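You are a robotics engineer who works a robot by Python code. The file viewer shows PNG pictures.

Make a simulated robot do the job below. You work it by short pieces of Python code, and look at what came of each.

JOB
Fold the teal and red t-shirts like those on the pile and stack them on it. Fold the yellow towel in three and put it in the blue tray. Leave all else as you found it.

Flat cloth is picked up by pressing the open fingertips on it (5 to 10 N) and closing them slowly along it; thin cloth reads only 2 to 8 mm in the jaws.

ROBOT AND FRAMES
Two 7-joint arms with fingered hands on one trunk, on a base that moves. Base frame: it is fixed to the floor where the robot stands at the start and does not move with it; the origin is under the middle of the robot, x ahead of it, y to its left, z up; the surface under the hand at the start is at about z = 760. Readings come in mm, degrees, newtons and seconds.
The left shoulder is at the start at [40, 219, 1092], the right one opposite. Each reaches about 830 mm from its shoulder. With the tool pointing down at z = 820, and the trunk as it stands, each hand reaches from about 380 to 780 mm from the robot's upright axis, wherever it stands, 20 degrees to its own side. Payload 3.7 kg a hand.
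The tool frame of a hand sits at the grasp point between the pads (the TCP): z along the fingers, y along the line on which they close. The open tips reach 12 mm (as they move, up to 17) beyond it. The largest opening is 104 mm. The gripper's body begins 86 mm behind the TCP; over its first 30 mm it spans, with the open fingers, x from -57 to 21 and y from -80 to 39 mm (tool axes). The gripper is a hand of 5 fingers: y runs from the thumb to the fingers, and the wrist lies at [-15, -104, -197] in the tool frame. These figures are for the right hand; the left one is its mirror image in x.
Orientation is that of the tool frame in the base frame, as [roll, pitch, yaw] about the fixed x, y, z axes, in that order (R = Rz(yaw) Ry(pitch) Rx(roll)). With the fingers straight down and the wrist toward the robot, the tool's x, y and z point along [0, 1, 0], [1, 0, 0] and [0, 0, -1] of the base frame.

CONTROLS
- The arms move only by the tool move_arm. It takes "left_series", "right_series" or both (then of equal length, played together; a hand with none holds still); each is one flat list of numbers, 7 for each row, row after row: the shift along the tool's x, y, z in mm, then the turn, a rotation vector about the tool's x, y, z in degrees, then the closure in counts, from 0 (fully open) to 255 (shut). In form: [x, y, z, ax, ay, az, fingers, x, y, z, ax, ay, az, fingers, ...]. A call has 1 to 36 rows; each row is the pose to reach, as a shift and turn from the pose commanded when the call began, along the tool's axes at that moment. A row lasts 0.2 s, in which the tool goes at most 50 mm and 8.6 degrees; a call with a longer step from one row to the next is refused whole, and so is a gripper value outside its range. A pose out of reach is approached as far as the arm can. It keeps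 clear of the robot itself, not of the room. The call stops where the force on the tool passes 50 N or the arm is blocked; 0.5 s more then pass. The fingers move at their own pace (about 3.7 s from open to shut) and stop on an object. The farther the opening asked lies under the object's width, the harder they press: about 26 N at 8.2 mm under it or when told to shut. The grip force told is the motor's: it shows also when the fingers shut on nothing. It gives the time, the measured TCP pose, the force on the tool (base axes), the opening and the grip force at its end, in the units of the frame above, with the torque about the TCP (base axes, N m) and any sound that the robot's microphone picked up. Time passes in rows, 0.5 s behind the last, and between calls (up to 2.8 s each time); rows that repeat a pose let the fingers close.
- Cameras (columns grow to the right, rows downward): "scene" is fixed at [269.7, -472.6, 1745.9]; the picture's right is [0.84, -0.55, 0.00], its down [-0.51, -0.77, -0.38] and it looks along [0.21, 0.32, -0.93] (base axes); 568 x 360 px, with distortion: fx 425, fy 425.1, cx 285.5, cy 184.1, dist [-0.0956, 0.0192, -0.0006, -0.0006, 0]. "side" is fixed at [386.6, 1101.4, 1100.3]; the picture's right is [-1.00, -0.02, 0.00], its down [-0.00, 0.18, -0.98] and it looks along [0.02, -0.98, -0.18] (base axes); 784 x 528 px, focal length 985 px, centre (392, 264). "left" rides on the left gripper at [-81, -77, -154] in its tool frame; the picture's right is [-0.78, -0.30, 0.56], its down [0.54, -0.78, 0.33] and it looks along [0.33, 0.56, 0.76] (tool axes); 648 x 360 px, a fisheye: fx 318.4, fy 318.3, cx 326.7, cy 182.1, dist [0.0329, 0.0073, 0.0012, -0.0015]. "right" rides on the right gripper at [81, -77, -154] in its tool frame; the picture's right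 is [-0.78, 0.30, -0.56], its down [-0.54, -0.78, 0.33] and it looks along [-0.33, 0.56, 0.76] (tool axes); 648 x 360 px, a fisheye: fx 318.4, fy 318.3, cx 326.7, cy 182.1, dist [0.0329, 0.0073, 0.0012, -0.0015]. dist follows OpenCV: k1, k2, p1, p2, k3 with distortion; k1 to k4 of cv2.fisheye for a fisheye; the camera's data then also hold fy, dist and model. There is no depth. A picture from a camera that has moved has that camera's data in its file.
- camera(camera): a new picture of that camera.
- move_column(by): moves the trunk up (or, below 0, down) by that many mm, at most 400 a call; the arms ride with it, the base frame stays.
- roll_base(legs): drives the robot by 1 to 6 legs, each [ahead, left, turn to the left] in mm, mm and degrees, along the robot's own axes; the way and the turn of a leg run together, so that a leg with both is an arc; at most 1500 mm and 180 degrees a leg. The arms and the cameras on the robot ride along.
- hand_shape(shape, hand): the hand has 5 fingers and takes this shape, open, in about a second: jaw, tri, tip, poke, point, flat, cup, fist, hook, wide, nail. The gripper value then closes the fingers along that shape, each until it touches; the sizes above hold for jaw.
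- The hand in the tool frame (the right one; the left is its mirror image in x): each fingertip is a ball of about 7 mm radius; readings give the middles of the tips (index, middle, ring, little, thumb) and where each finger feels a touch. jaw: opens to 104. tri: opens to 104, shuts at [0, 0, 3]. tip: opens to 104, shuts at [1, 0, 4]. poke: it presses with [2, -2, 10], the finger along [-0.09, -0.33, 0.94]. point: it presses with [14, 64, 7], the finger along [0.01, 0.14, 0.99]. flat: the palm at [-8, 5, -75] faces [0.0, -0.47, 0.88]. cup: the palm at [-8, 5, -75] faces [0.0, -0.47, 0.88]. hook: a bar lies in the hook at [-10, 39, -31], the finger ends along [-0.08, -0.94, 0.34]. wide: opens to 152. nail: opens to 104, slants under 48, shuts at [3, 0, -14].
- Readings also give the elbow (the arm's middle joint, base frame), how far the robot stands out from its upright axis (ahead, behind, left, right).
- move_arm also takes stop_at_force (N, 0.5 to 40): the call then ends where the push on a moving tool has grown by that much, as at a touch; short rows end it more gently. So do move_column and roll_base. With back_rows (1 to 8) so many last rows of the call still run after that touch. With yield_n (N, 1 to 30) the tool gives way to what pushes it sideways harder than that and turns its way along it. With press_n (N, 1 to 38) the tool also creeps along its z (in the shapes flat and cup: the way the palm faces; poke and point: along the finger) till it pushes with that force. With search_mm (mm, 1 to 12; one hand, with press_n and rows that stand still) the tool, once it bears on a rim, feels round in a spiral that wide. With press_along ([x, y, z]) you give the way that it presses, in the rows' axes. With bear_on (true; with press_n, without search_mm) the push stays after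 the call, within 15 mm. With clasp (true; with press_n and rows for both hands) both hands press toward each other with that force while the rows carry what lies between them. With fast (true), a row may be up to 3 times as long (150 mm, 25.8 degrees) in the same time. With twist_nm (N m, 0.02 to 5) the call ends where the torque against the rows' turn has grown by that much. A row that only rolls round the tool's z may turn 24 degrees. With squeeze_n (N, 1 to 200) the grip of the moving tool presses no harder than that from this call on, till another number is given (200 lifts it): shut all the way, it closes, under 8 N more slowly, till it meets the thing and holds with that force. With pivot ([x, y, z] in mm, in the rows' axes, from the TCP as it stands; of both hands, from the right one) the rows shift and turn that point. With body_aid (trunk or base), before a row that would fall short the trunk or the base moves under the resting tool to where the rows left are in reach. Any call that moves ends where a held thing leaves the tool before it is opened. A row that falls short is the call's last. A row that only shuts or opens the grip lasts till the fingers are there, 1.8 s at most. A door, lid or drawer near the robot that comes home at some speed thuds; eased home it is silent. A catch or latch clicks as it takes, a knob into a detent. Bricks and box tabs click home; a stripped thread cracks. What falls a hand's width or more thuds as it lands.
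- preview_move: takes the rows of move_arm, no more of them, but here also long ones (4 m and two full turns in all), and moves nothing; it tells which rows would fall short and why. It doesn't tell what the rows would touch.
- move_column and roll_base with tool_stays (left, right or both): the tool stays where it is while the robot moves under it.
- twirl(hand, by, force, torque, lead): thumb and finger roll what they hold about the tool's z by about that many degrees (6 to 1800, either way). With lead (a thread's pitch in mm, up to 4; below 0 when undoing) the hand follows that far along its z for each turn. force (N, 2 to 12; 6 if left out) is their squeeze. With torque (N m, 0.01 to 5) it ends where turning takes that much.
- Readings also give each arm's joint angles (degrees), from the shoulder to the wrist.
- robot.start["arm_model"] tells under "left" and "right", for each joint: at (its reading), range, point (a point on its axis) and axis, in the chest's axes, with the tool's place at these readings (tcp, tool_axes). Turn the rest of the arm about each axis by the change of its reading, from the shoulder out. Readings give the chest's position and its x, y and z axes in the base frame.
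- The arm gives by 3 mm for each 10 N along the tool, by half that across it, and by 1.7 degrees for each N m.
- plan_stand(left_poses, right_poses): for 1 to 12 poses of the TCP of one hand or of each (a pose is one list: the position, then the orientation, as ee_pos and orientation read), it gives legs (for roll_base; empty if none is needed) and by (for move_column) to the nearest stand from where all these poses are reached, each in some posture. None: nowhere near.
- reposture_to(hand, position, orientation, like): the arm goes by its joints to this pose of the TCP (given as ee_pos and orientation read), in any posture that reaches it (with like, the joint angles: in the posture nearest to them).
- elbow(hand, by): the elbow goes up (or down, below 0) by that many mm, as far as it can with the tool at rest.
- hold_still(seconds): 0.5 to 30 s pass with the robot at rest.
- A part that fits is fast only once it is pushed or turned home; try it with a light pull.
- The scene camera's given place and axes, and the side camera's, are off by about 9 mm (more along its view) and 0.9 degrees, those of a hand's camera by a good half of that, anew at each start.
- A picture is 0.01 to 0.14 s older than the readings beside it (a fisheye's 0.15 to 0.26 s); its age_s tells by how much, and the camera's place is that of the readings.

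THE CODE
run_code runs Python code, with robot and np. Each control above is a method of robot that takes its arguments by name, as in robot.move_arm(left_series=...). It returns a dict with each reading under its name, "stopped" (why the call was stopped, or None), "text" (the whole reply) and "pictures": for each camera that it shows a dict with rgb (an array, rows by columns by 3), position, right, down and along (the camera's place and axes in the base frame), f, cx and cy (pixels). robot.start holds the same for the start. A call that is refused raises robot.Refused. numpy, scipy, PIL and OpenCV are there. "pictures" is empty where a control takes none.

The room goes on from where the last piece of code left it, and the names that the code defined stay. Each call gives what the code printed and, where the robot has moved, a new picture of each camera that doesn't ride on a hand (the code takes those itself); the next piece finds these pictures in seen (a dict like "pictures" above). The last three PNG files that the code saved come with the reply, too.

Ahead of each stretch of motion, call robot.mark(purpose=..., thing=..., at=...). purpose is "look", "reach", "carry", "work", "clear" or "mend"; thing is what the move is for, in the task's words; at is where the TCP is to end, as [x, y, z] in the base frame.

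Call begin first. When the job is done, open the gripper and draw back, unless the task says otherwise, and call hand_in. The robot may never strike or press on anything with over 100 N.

Request:
begin()

```text
The code runs in /workdir/runs/start0.
t: 0.0
left_ee_pos: [483.3, -97.3, 1021.5]
left_orientation: [179.7, 0.3, 90.3]
left_contact_force: [0.0, 0.0, 0.0]
left_ft_torque: [0.0, 0.0, 0.0]
left_gripper_width: 103.5
left_gripper_force: 0.1
left_shape: jaw
left_fingertips: [[-6.3, 58.4, 3.6], [11.3, 59.2, 4.3], [28.5, 60.2, 0.7], [43.0, 57.1, -19.4], [0.4, -59.2, 1.6]]
left_joint angles: [101.7, 1.5, -79.6, 88.1, -116.2, 97.7, -97.1]
left_elbow: [350.0, 207.9, 1160.1]
right_ee_pos: [372.1, -485.1, 992.9]
right_orientation: [179.9, 0.4, 90.3]
right_contact_force: [0.0, 0.0, 0.0]
right_ft_torque: [0.0, 0.0, 0.0]
right_gripper_width: 103.7
right_gripper_force: 0.1
right_shape: jaw
right_fingertips: [[6.3, 57.5, 2.3], [-10.5, 59.0, 4.8], [-27.5, 59.2, 0.3], [-43.1, 56.4, -19.1], [0.5, -59.2, 2.3]]
right_joint angles: [4.7, 66.6, 38.3, 112.8, 72.8, -100.7, 6.9]
right_elbow: [65.0, -515.0, 979.1]
trunk travel left (down, up): [-329.0, 142.0]
robot x, y, heading: [-1.5, -3.4, 0.1]
stands out: [560.0, 380.0, 270.0, 580.0]
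chest position: [1.3, -2.7, 1091.6]
chest axes: [[1.0, 0.0, -0.0012], [0.0, 1.0, 0.0025], [0.0012, -0.0025, 1.0]]
at 0 s; pictures: scene, side
```

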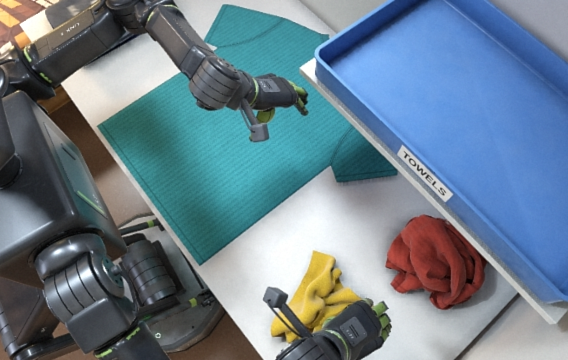

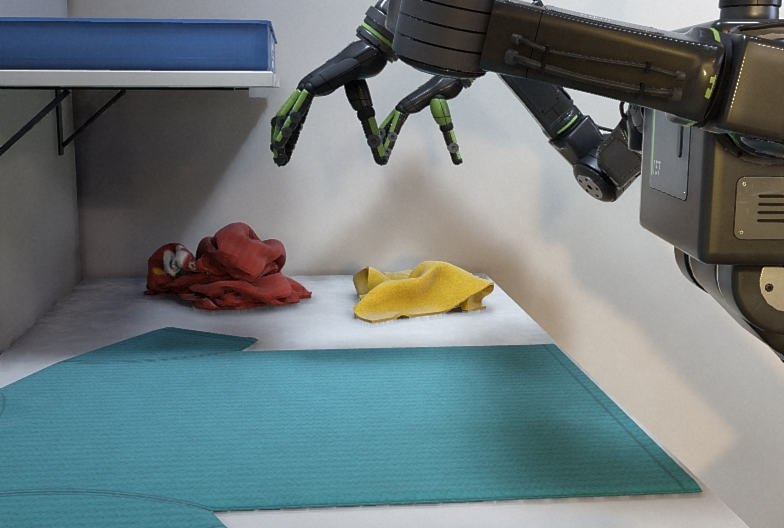

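```python
from PIL import Image
import cv2, json
print(robot.start.keys())
for k,v in robot.start.items():
    if k not in ('pictures','text'): print(k, v)
def save(p,name,s=2):
    im=Image.fromarray(np.asarray(p['rgb']).astype(np.uint8)); im=im.resize((int(im.width*s),int(im.height*s)),Image.LANCZOS); im.save(name)
P={}
for c in ['scene','side','left','right']:
    r=robot.camera(camera=c); P[c]=r['pictures'][c]
    print(c,{k:v for k,v in P[c].items() if k!='rgb'})
save(P['scene'],'scene.png',2.5); save(P['left'],'left.png'); save(P['right'],'right.png')
```

```text
dict_keys(['stopped', 'text', 't', 'left_ee_pos', 'left_orientation', 'left_contact_force', 'left_ft_torque', 'left_gripper_width', 'left_gripper_force', 'left_shape', 'left_fingertips', 'left_joint angles', 'left_elbow', 'right_ee_pos', 'right_orientation', 'right_contact_force', 'right_ft_torque', 'right_gripper_width', 'right_gripper_force', 'right_shape', 'right_fingertips', 'right_joint angles', 'right_elbow', 'trunk travel left (down, up)', 'robot x, y, heading', 'stands out', 'chest position', 'chest axes', 'pictures', 'arm_model'])
stopped None
t 0.0
left_ee_pos [483.3, -97.3, 1021.5]
left_orientation [179.7, 0.3, 90.3]
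left_contact_force [0.0, 0.0, 0.0]
left_ft_torque [0.0, 0.0, 0.0]
left_gripper_width 103.5
left_gripper_force 0.1
left_shape jaw
left_fingertips [[-6.3, 58.4, 3.6], [11.3, 59.2, 4.3], [28.5, 60.2, 0.7], [43.0, 57.1, -19.4], [0.4, -59.2, 1.6]]
left_joint angles [101.7, 1.5, -79.6, 88.1, -116.2, 97.7, -97.1]
left_elbow [350.0, 207.9, 1160.1]
right_ee_pos [372.1, -485.1, 992.9]
right_orientation [179.9, 0.4, 90.3]
right_contact_force [0.0, 0.0, 0.0]
right_ft_torque [0.0, 0.0, 0.0]
right_gripper_width 103.7
right_gripper_force 0.1
right_shape jaw
right_fingertips [[6.3, 57.5, 2.3], [-10.5, 59.0, 4.8], [-27.5, 59.2, 0.3], [-43.1, 56.4, -19.1], [0.5, -59.2, 2.3]]
right_joint angles [4.7, 66.6, 38.3, 112.8, 72.8, -100.7, 6.9]
right_elbow [65.0, -515.0, 979.1]
trunk travel left (down, up) [-329.0, 142.0]
robot x, y, heading [-1.5, -3.4, 0.1]
stands out [560.0, 380.0, 270.0, 580.0]
chest position [1.3, -2.7, 1091.6]
chest axes [[1.0, 0.0, -0.0012], [0.0, 1.0, 0.0025], [0.0012, -0.0025, 1.0]]
arm_model {'left': {'at': [101.68, 1.51, -79.58, 88.12, -116.25, 97.68, -97.12], 'range': [[-66.0, 170.0], [-23.0, 147.0], [-147.0, 147.0], [2.0, 144.0], [-164.0, 164.0], [-115.0, 115.0], [-172.0, 172.0]], 'point': [[38.7, 153.4, 0.3], [38.7, 221.9, 0.1], [131.8, 224.4, 19.4], [348.9, 210.7, 68.3], [370.4, 119.9, 90.2], [374.5, -75.4, 128.3], [408.0, -75.8, 84.6]], 'axis': [[0.0, -1.0, 0.0025], [-0.2036, 0.0025, 0.9791], [-0.9787, -0.0268, -0.2034], [0.2049, -0.1832, -0.9615], [-0.0206, 0.9813, -0.1913], [0.7871, 0.1339, 0.6022], [-0.6083, 0.0059, 0.7937]], 'slides': [False, False, False, False, False, False, False], 'tcp': [480.6, -92.1, -67.9], 'tool_axes': [[-0.0045, 0.9999, -0.0108], [1.0, 0.0045, 0.0081], [0.0081, -0.0108, -0.9999]]}, 'right': {'at': [4.73, 66.56, 38.33, 112.85, 72.82, -100.71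, 6.9], 'range': [[-66.0, 170.0], [-23.0, 147.0], [-147.0, 147.0], [2.0, 144.0], [-164.0, 164.0], [-115.0, 115.0], [-172.0, 172.0]], 'point': [[38.7, -147.9, 1.0], [38.7, -216.4, 1.2], [41.8, -303.8, -36.3], [63.9, -512.6, -111.2], [132.4, -519.2, -44.5], [264.5, -493.2, 102.2], [297.8, -493.5, 58.4]], 'axis': [[0.0, -1.0, 0.0025], [-0.9965, -0.0002, -0.0837], [0.0333, -0.9184, -0.3941], [-0.6782, -0.3104, 0.6661], [0.6636, 0.1307, 0.7366], [0.1013, -0.9913, 0.0846], [0.6049, -0.0062, -0.7962]], 'slides': [False, False, False, False, False, False, False], 'tcp': [369.7, -480.0, -94.8], 'tool_axes': [[-0.0057, 0.9999, -0.0121], [1.0, 0.0057, 0.0039], [0.0039, -0.012, -0.9999]]}}
scene {'position': array([ 269.7, -472.6, 1745.9]), 'right': array([ 0.8354, -0.5497,  0.    ]), 'down': array([-0.509 , -0.7735, -0.3776]), 'along': array([ 0.2075,  0.3154, -0.926 ]), 'f': 425.0, 'cx': 285.5, 'cy': 184.1, 'fy': 425.1, 'dist': array([-0.0956,  0.0192, -0.0006, -0.0006,  0.    ]), 'model': 'radial', 'age_s': 0.051}
side {'position': array([ 386.6, 1101.4, 1100.3]), 'right': array([-0.9999, -0.017 ,  0.    ]), 'down': array([-0.003 ,  0.1768, -0.9842]), 'along': array([ 0.0167, -0.9841, -0.1769]), 'f': 985.3, 'cx': 392.0, 'cy': 264.0, 'age_s': 0.044}
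left {'position': array([ 404.5, -178.1, 1174.9]), 'right': array([-0.2892, -0.7809, -0.5536]), 'down': array([-0.7772,  0.5292, -0.3404]), 'along': array([ 0.5588,  0.3318, -0.76  ]), 'f': 318.4, 'cx': 326.7, 'cy': 182.1, 'fy': 318.3, 'dist': array([ 0.0329,  0.0073,  0.0012, -0.0015]), 'model': 'fisheye', 'age_s': 0.203}
right {'position': array([ 294.9, -401.9, 1145.7]), 'right': array([ 0.2992, -0.7702,  0.5632]), 'down': array([-0.7732, -0.5417, -0.3299]), 'along': array([ 0.5591, -0.3367, -0.7577]), 'f': 318.4, 'cx': 326.7, 'cy': 182.1, 'fy': 318.3, 'dist': array([ 0.0329,  0.0073,  0.0012, -0.0015]), 'model': 'fisheye', 'age_s': 0.207}
at 0 s; pictures: scene.png, left.png, right.png
```

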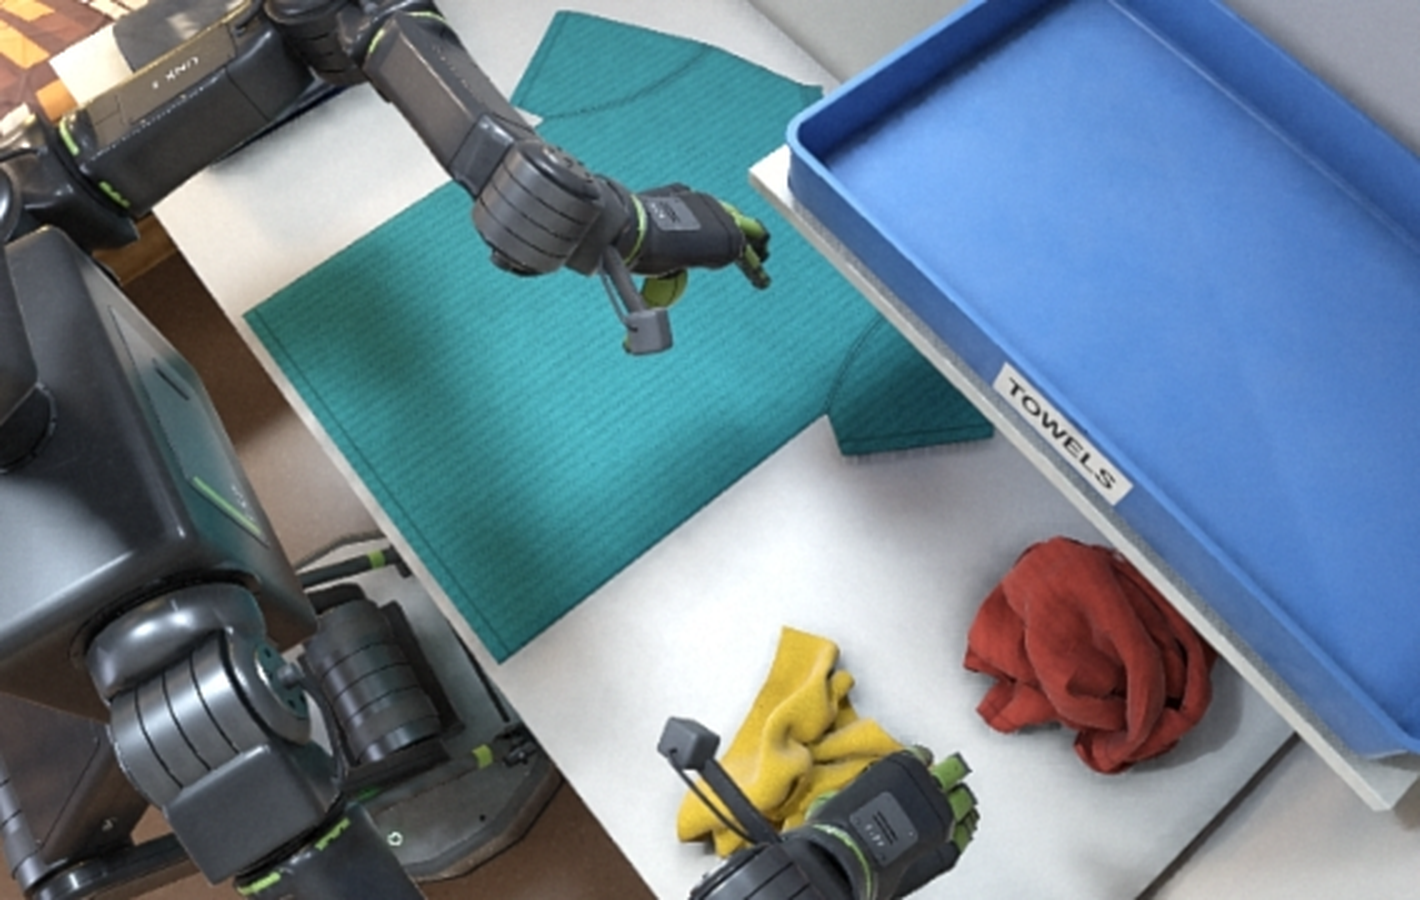

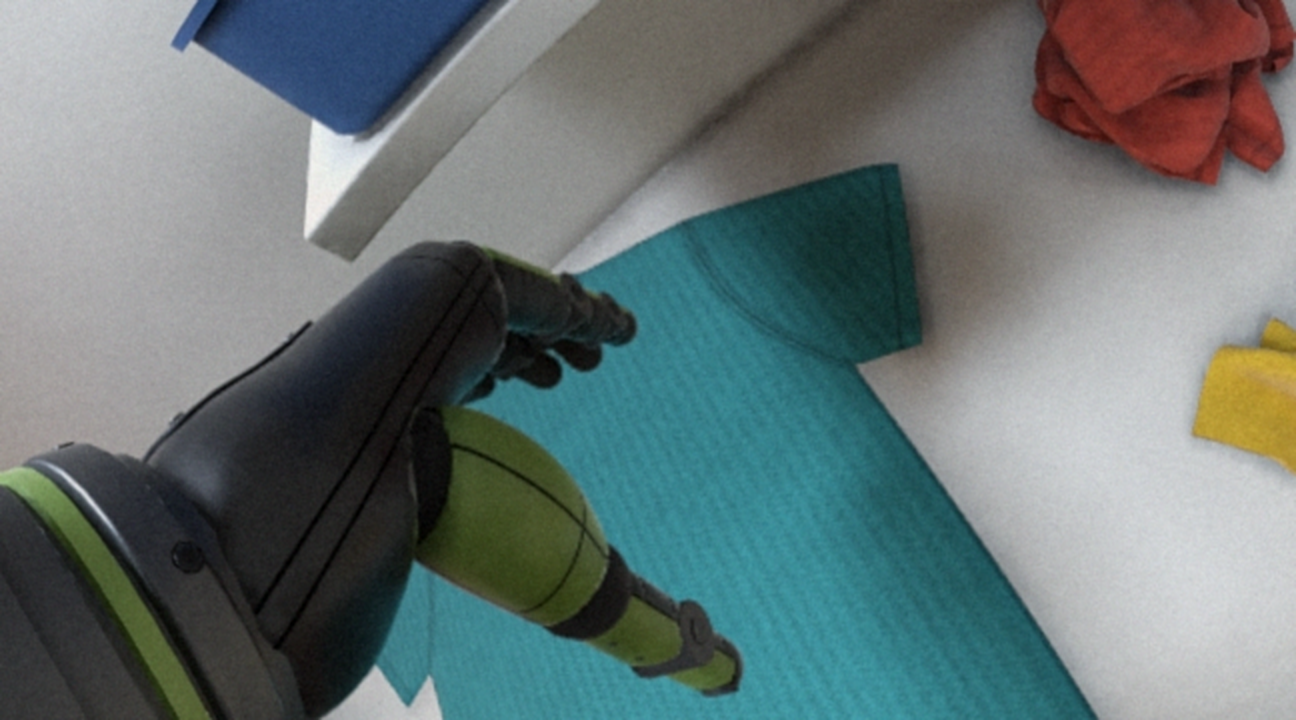

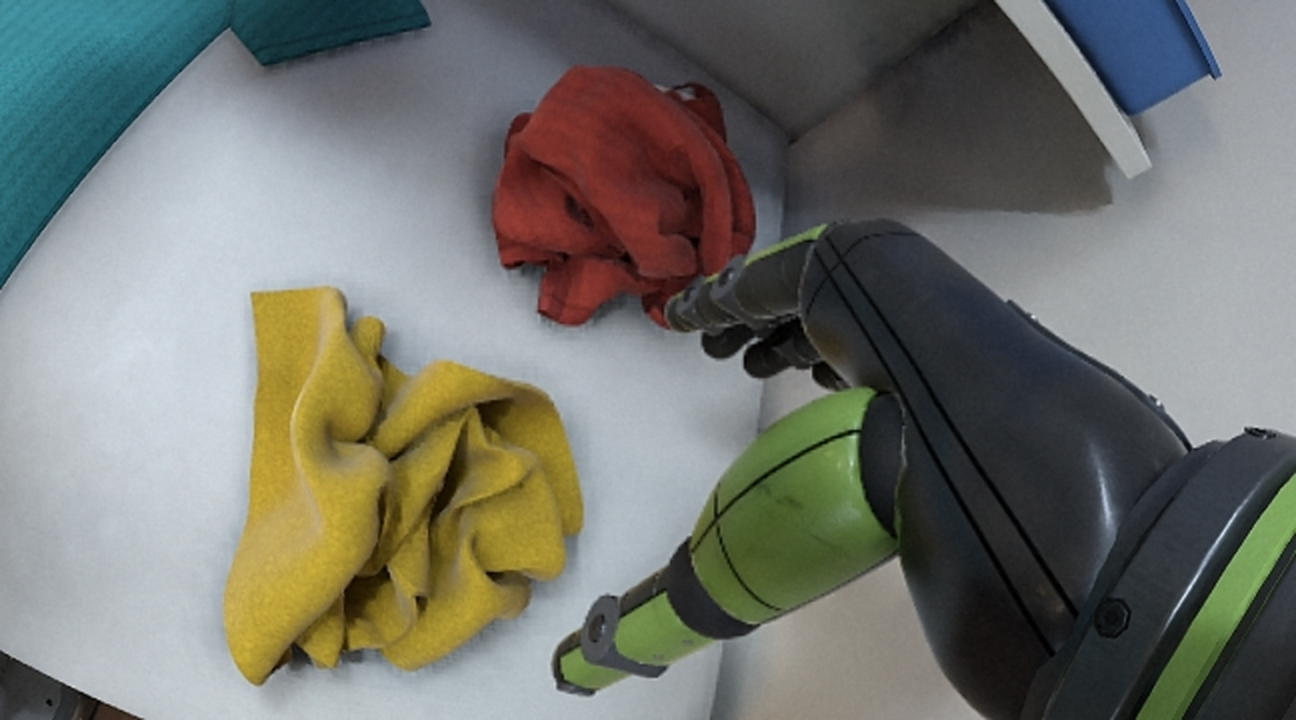

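```python
from scipy.spatial.transform import Rotation as Rot
def project(p,X):
    X=np.asarray(X,float); sh=X.shape[:-1]; X=X.reshape(-1,3)-np.asarray(p['position'])
    x=X@np.asarray(p['right']); y=X@np.asarray(p['down']); z=X@np.asarray(p['along'])
    m=p.get('model'); f=p['f']; fy=p.get('fy',f)
    if m=='fisheye':
        r=np.hypot(x,y); th=np.arctan2(r,z); k=p['dist']
        td=th*(1+k[0]*th**2+k[1]*th**4+k[2]*th**6+k[3]*th**8)
        s=td/np.maximum(r,1e-9); u=f*x*s+p['cx']; v=fy*y*s+p['cy']; bad=th>1.5
    else:
        a=x/z;b=y/z; bad=z<=0
        if m=='radial':
            k1,k2,p1,p2,k3=p['dist']; r2=a*a+b*b; d=1+k1*r2+k2*r2*r2+k3*r2**3
            bad=bad|(r2>1.6)
            a,b=a*d+2*p1*a*b+p2*(r2+2*a*a), b*d+p1*(r2+2*b*b)+2*p2*a*b
        u=f*a+p['cx']; v=fy*b+p['cy']
    u=np.where(bad,-1e4,u); v=np.where(bad,-1e4,v)
    return np.stack([u,v],-1).reshape(sh+(2,))
def ray(p,u,v):
    f=p['f']; fy=p.get('fy',f); K=np.array([[f,0,p['cx']],[0,fy,p['cy']],[0,0,1.]]); m=p.get('model')
    if m=='fisheye':
        a=(u-p['cx'])/f; b=(v-p['cy'])/fy; td=np.hypot(a,b); th=td; k=p['dist']
        for i in range(20): th=td/(1+k[0]*th**2+k[1]*th**4+k[2]*th**6+k[3]*th**8)
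        d=np.array([a/max(td,1e-9)*np.sin(th),b/max(td,1e-9)*np.sin(th),np.cos(th)])
    elif m=='radial':
        a,b=cv2.undistortPoints(np.array([[[u,v]]],float),K,np.asarray(p['dist'],float))[0,0]; d=np.array([a,b,1])
    else: d=np.array([(u-p['cx'])/f,(v-p['cy'])/fy,1])
    d=d[0]*np.asarray(p['right'])+d[1]*np.asarray(p['down'])+d[2]*np.asarray(p['along'])
    return np.asarray(p['position'],float), d/np.linalg.norm(d)
def onz(p,u,v,z=760):
    o,d=ray(p,u,v); return o+d*(z-o[2])/d[2]
def tri(*obs):
    A=np.zeros((3,3));b=np.zeros(3);rs=[]
    for p,u,v in obs:
        o,d=ray(p,u,v); M=np.eye(3)-np.outer(d,d); A+=M;b+=M@o; rs.append((o,M))
    X=np.linalg.solve(A,b); return X,[round(float(np.linalg.norm(M@(X-o))),1) for o,M in rs]
def ortho(p,name=None,xr=(150,1000),yr=(-800,800),z=760,s=0.9,grid=100,pts=None):
    W=int((yr[1]-yr[0])*s);H=int((xr[1]-xr[0])*s)
    ys=yr[1]-np.arange(W)/s; xs=xr[1]-np.arange(H)/s
    X=np.stack(list(np.meshgrid(xs,ys,indexing='ij'))+[np.full((H,W),z)],-1)
    uv=project(p,X).astype(np.float32)
    im=cv2.remap(np.ascontiguousarray(p['rgb']).astype(np.uint8),uv[...,0],uv[...,1],cv2.INTER_CUBIC)
    if grid:
        ov=im.copy()
        for x in range(int(np.ceil(xr[0]/grid)*grid),int(xr[1])+1,grid):
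            r=int((xr[1]-x)*s); cv2.line(ov,(0,r),(W,r),(255,255,255),1)
        for y in range(int(np.ceil(yr[0]/grid)*grid),int(yr[1])+1,grid):
            c=int((yr[1]-y)*s); cv2.line(ov,(c,0),(c,H),(255,255,255),1)
        im=cv2.addWeighted(im,0.7,ov,0.3,0)
        for x in range(int(np.ceil(xr[0]/grid)*grid),int(xr[1])+1,grid):
            r=int((xr[1]-x)*s); cv2.putText(im,str(x),(2,r-2),0,0.45,(255,0,255),1)
        for y in range(int(np.ceil(yr[0]/grid)*grid),int(yr[1])+1,grid):
            c=int((yr[1]-y)*s); cv2.putText(im,str(y),(c+2,12),0,0.45,(255,0,255),1)
    if pts is not None:
        for q in pts: cv2.circle(im,(int((yr[1]-q[1])*s),int((xr[1]-q[0])*s)),4,(255,0,255),-1)
    if name: Image.fromarray(im).save(name)
    return im
P0=dict(P)
ortho(P['scene'],'o1.png',yr=(-800,900)); ortho(P['side'],'o2.png',yr=(-800,900)); save(P['side'],'side.png',2)
```

```text
at 0 s; pictures: o1.png, o2.png, side.png
```

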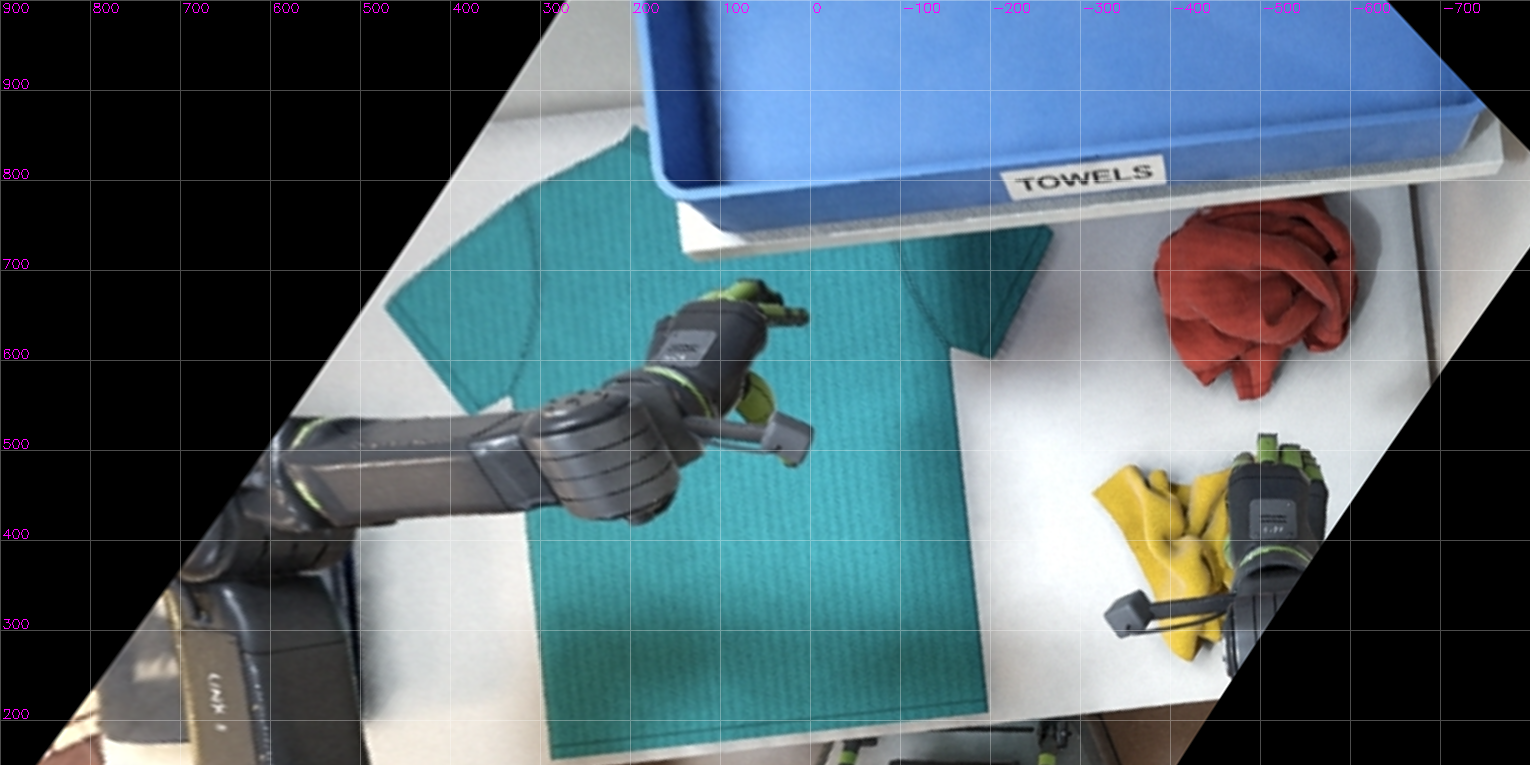

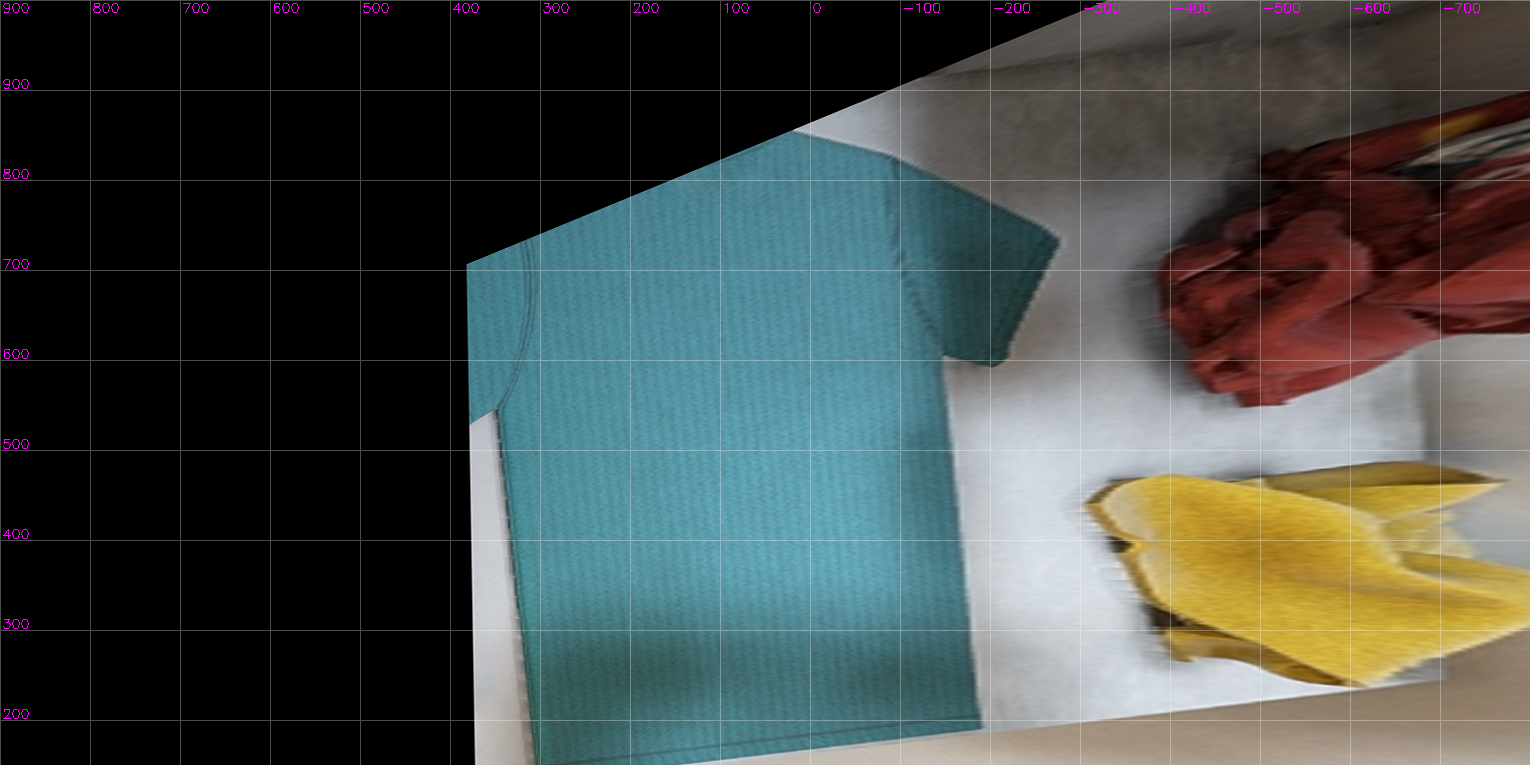

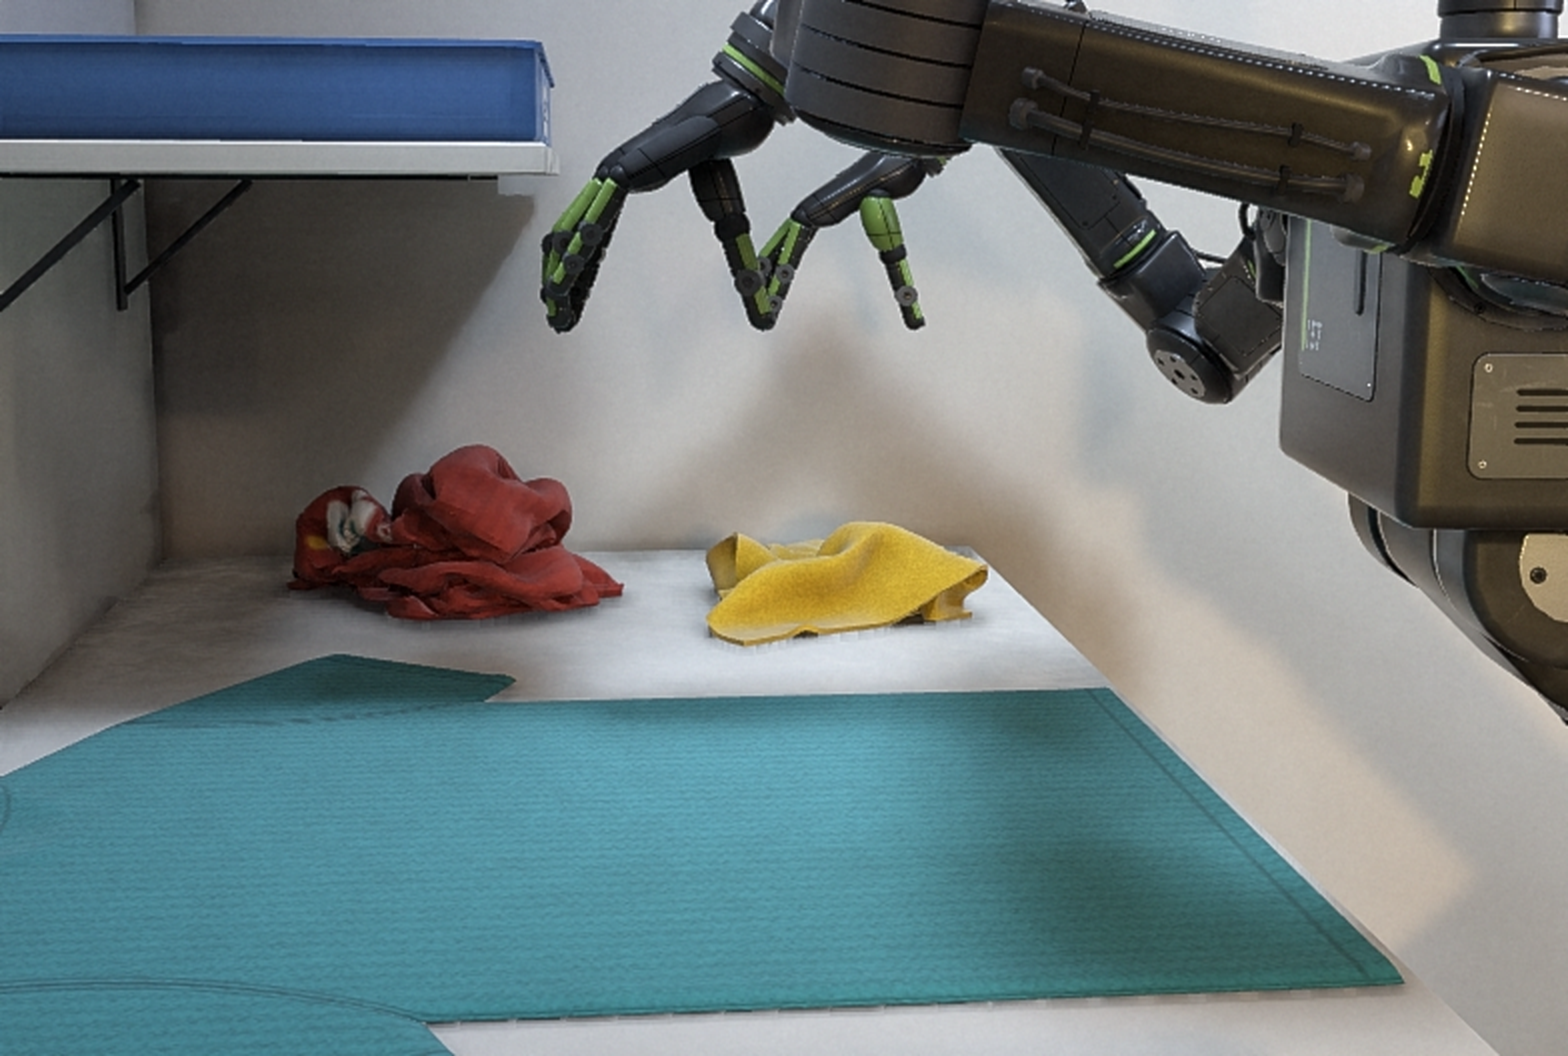

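```python
np.set_printoptions(precision=1,suppress=True)
S,D,L,R_=P0['scene'],P0['side'],P0['left'],P0['right']
print('shelf FL top',tri((S,750/2.5,172/2.5),(D,552/2,145/2),(L,305/2,237/2)))
print('shelf FR top',tri((S,1385/2.5,808/2.5),(R_,1150/2,166/2)))
print('tray FL rim',tri((S,787/2.5,128/2.5),(D,541/2,42/2)))
print('R sleeve out top',tri((S,992/2.5,436/2.5),(D,338/2,655/2),(L,897/2,164/2),(R_,430/2,25/2)))
print('R sleeve out low',tri((S,842/2.5,456/2.5),(D,515/2,679/2),(L,921/2,343/2),(R_,264/2,66/2)))
print('R armpit',tri((S,828/2.5,413/2.5),(D,486/2,700/2),(L,857/2,364/2),(R_,231/2,29/2)))
print('hem R',tri((S,500/2.5,662/2.5),(D,1109/2,688/2)))
print('hem L',tri((S,243/2.5,315/2.5),(D,1402/2,982/2)))
print('L armpit',tri((S,543/2.5,119/2.5),(D,428/2,1021/2),(L,430/2,675/2)))
print('towel corner',tri((S,783/2.5,627/2.5),(L,1193/2,435/2),(R_,251/2,293/2)))
ortho(L,'o1.png',yr=(-800,900)); ortho(R_,'o2.png',yr=(-900,300))
```

```text
shelf FL top (array([ 547.4,  -79.6, 1119.4]), [10.3, 4.6, 8.5])
shelf FR top (array([ 617.7, -654.3, 1126.3]), [5.0, 5.0])
tray FL rim (array([ 559.4, -112.1, 1182.2]), [7.3, 7.3])
R sleeve out top (array([ 734.5, -262.3,  764.6]), [10.4, 6.6, 4.1, 6.4])
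R sleeve out low (array([ 595.1, -196. ,  763. ]), [9.8, 3.6, 4.1, 5.2])
R armpit (array([ 608.6, -149.5,  761.6]), [11.4, 5.2, 3.9, 5.6])
hem R (array([ 200. , -194.8,  757.4]), [11.2, 11.2])
hem L (array([145.5, 294.1, 754.7]), [12.0, 12.0])
L armpit (array([550.3, 340.1, 759.7]), [12.6, 5.1, 10.0])
towel corner (array([ 446.6, -308.9,  762.9]), [7.9, 3.7, 5.4])
at 0 s; pictures: o1.png, o2.png
```

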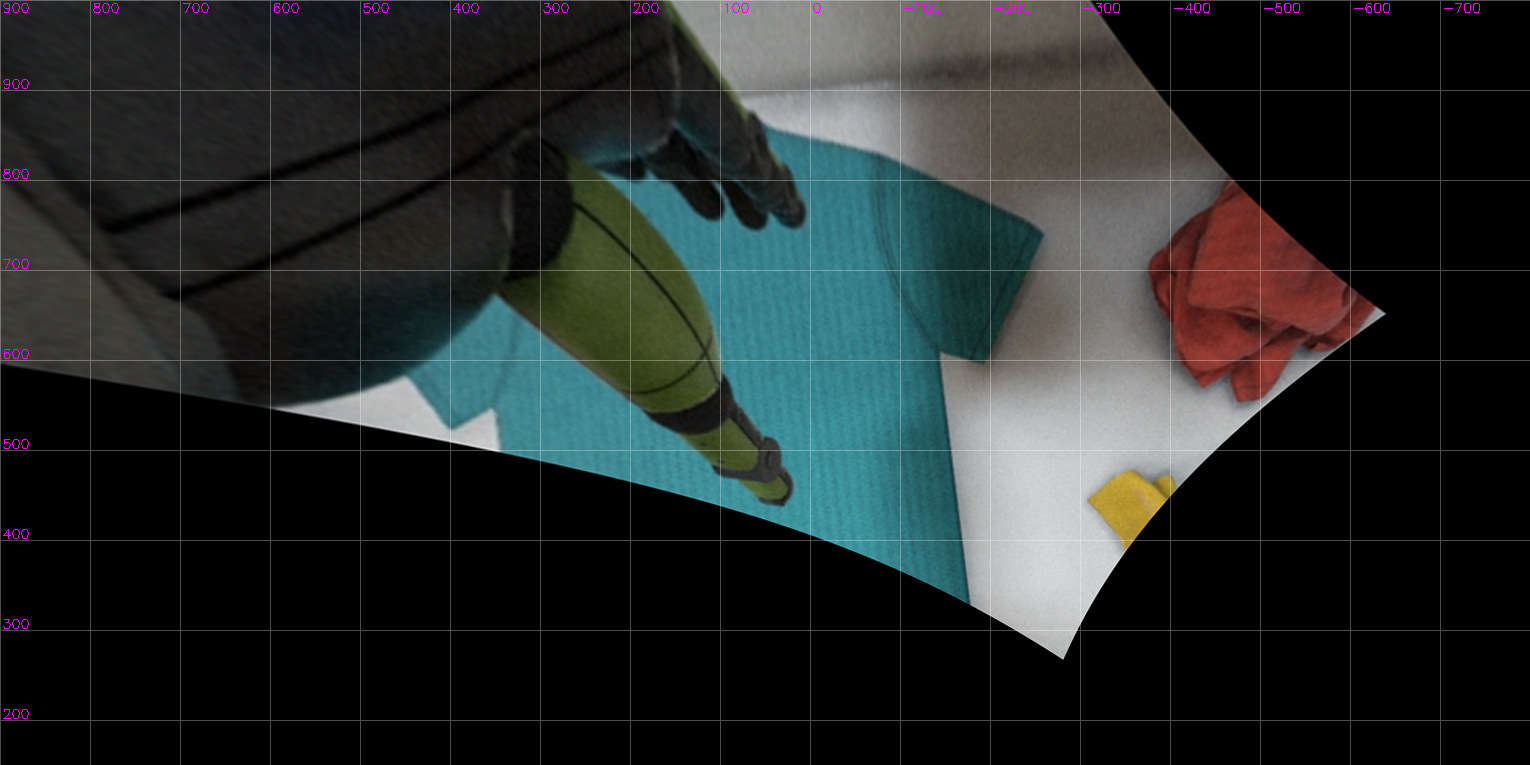

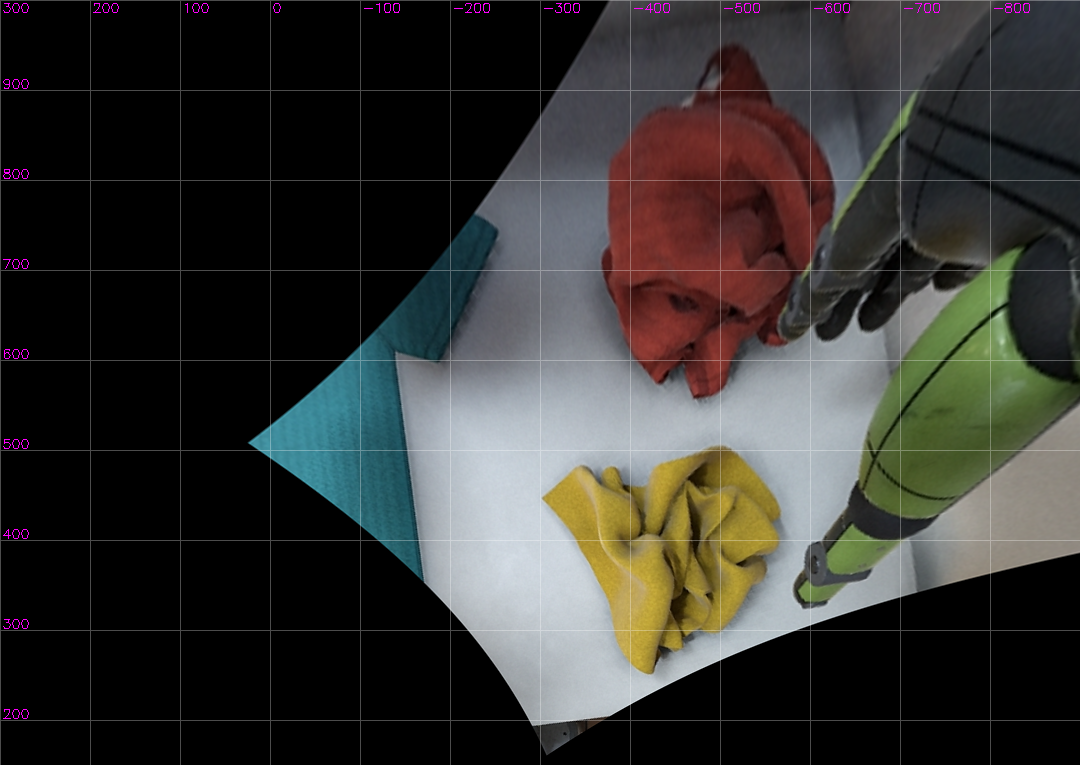

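```python
from scipy.spatial.transform import Slerp
ST=dict(robot.start)
GR={'left':0,'right':0}
def upd(r):
    global ST
    for k,v in r.items():
        if k!='pictures': ST[k]=v
    return r
def pose(h): return np.array(ST[h+'_ee_pos'],float), Rot.from_euler('xyz',ST[h+'_orientation'],degrees=True)
R0=Rot.from_matrix(np.array([[0,1,0],[1,0,0],[0,0,-1.]]).T)
def ori(yaw=0,pitch=0,roll=0):
    # yaw about base z; pitch>0: fingers point forward (away from wrist); roll>0: fingers point to the hand's left
    return Rot.from_euler('z',yaw,degrees=True)*Rot.from_euler('y',-pitch,degrees=True)*Rot.from_euler('x',roll,degrees=True)*R0
def eul(R): return [float(a) for a in R.as_euler('xyz',degrees=True)]
def torows(h,seq):
    p0,Q0=pose(h); out=[]
    for p,Q,g in seq:
        out+=[float(a) for a in Q0.inv().apply(np.asarray(p,float)-p0)]+[float(a) for a in (Q0.inv()*Q).as_rotvec(degrees=True)]+[int(round(g))]
    return out
def dense(h,wps,smooth=True):
    p,Q=pose(h); g=GR[h]; Ps=[p];Qs=[Q];Gs=[g]
    for w in wps:
        Ps.append(np.asarray(w[0],float) if w[0] is not None else Ps[-1]); Qs.append(w[1] if len(w)>1 and w[1] is not None else Qs[-1]); Gs.append(w[2] if len(w)>2 and w[2] is not None else Gs[-1])
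    return np.array(Ps),Qs,np.array(Gs,float)
def plan(W,step=40,ang=7,n=None,ease=True,rnd=0.25):
    # W: {hand:[(pos,rot,grip),...]} same count for both hands; rounded corners, eased ends
    Dn={h:dense(h,w) for h,w in W.items()}; K=len(list(W.values())[0])
    cost=np.zeros(K)
    for h,(Ps,Qs,Gs) in Dn.items():
        for i in range(K):
            cost[i]=max(cost[i],np.linalg.norm(Ps[i+1]-Ps[i])/step,np.degrees((Qs[i].inv()*Qs[i+1]).magnitude())/ang,1e-3)
    T=np.r_[0,np.cumsum(cost)]; tot=T[-1]
    if n is None: n=max(1,int(np.ceil(tot+(1.5 if ease and tot>2 else 0))))
    if ease and n>3:
        w=np.ones(n); w[0]=w[-1]=0.45; w[1]=w[-2]=0.8
    else: w=np.ones(n)
    ts=np.cumsum(w)/w.sum()*tot; ts[-1]=tot
    out={}
    for h,(Ps,Qs,Gs) in Dn.items():
        sl=Slerp(T,Rot.concatenate(Qs)); seq=[]
        for t in ts:
            d=min(rnd*4,t,tot-t); tt=t+np.linspace(-d,d,7)
            p=np.array([np.interp(tt,T,Ps[:,k]).mean() for k in range(3)])
            seq.append((p,sl(min(t,tot)),np.interp(t,T,Gs)))
        out[h]=seq
    return out
def show(r):
    s='t %.1f stopped %s base %s trunk %s'%(ST['t'],r.get('stopped'),ST['robot x, y, heading'],ST['chest position'][2])
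    for h in ('left','right'):
        s+='\n %s p%s o%s F%s w%.1f gf%.1f elb%s'%(h,ST[h+'_ee_pos'],ST[h+'_orientation'],ST[h+'_contact_force'],ST[h+'_gripper_width'],ST[h+'_gripper_force'],ST[h+'_elbow'])
    print(s)
    std=('t:','left_','right_','trunk travel','robot x','stands out','chest ')
    ex=[l for l in r['text'].split('\n') if l.strip() and (not l.startswith(std) or 'touch' in l)]
    if ex: print('  >>',' | '.join(ex))
def run(seqs,quiet=False,**kw):
    N=len(list(seqs.values())[0]); i=0
    while i<N:
        m=N-i if N-i<=36 else min(36,int(np.ceil((N-i)/2)))
        a={h+'_series':torows(h,s[i:i+m]) for h,s in seqs.items()}
        r=upd(robot.move_arm(**a,**kw))
        for h,s in seqs.items(): GR[h]=int(round(s[i+m-1][2]))
        i+=m
        if r.get('stopped'): break
    if not quiet or r.get('stopped'): show(r)
    return r
def prev(seqs):
    N=len(list(seqs.values())[0]); idx=np.unique(np.linspace(0,N-1,min(N,36)).round().astype(int))
    r=robot.preview_move(**{h+'_series':torows(h,[s[i] for i in idx]) for h,s in seqs.items()}); print(N,'rows:',r['text']); return r
def cam(c):
    r=robot.camera(camera=c); P[c]=r['pictures'][c]; return P[c]
sq=plan({'left':[((470,200,1030),ori(20),0),((300,540,1030),ori(55),0)]})
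prev(sq)
```

```text
19 rows: every row is in reach
left fingertips at the last pose, as now bent (base frame): [[337.0, 585.0, 1027.0], [324.0, 596.0, 1026.0], [311.0, 607.0, 1030.0], [297.0, 613.0, 1049.0], [265.0, 493.0, 1028.0]]
at 0 s; pictures: scene, side
```

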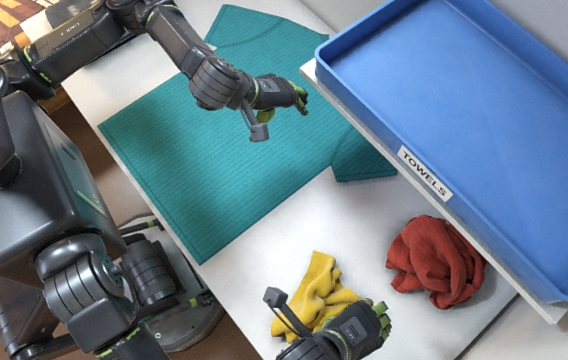

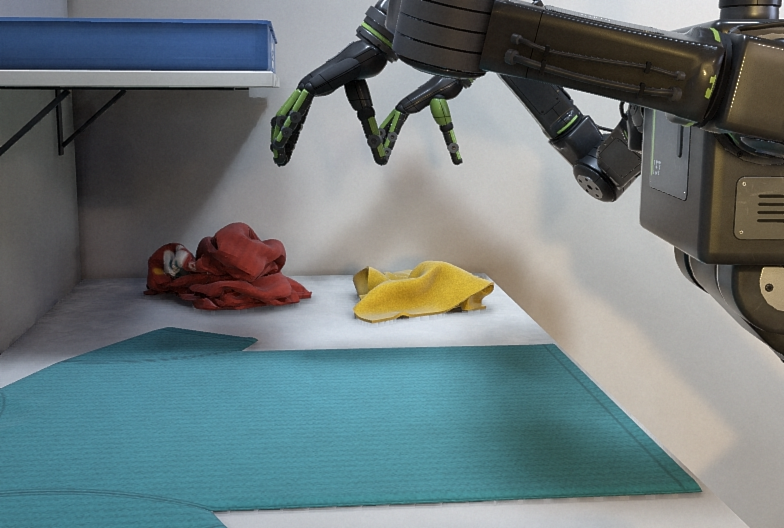

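```python
robot.mark(purpose='look',thing='the pile of t-shirts',at=[300,540,1030])
r=run(sq)
cam('left'); save(P['left'],'left.png'); ortho(P['left'],'o1.png',xr=(50,950),yr=(0,1100),z=780,s=1.1)
cam('scene'); ortho(P['scene'],'o2.png',yr=(-800,900))
```

```text
t 5.0 stopped None base [-1.5, -3.4, 0.1] trunk 1090.6
 left p[299.4, 541.2, 1030.3] o[-179.9, 0.3, 145.0] F[0.2, -0.2, -0.3] w103.5 gf0.0 elb[-19.0, 530.9, 1081.9]
 right p[370.8, -483.7, 993.9] o[179.9, 0.4, 90.3] F[0.0, 0.1, 0.1] w103.7 gf0.1 elb[65.0, -515.0, 979.1]
  >> left joints allow a turn about the tool's z of: [40.0, -20.0]
at 5 s; pictures: scene, side, left.png, o1.png, o2.png
```

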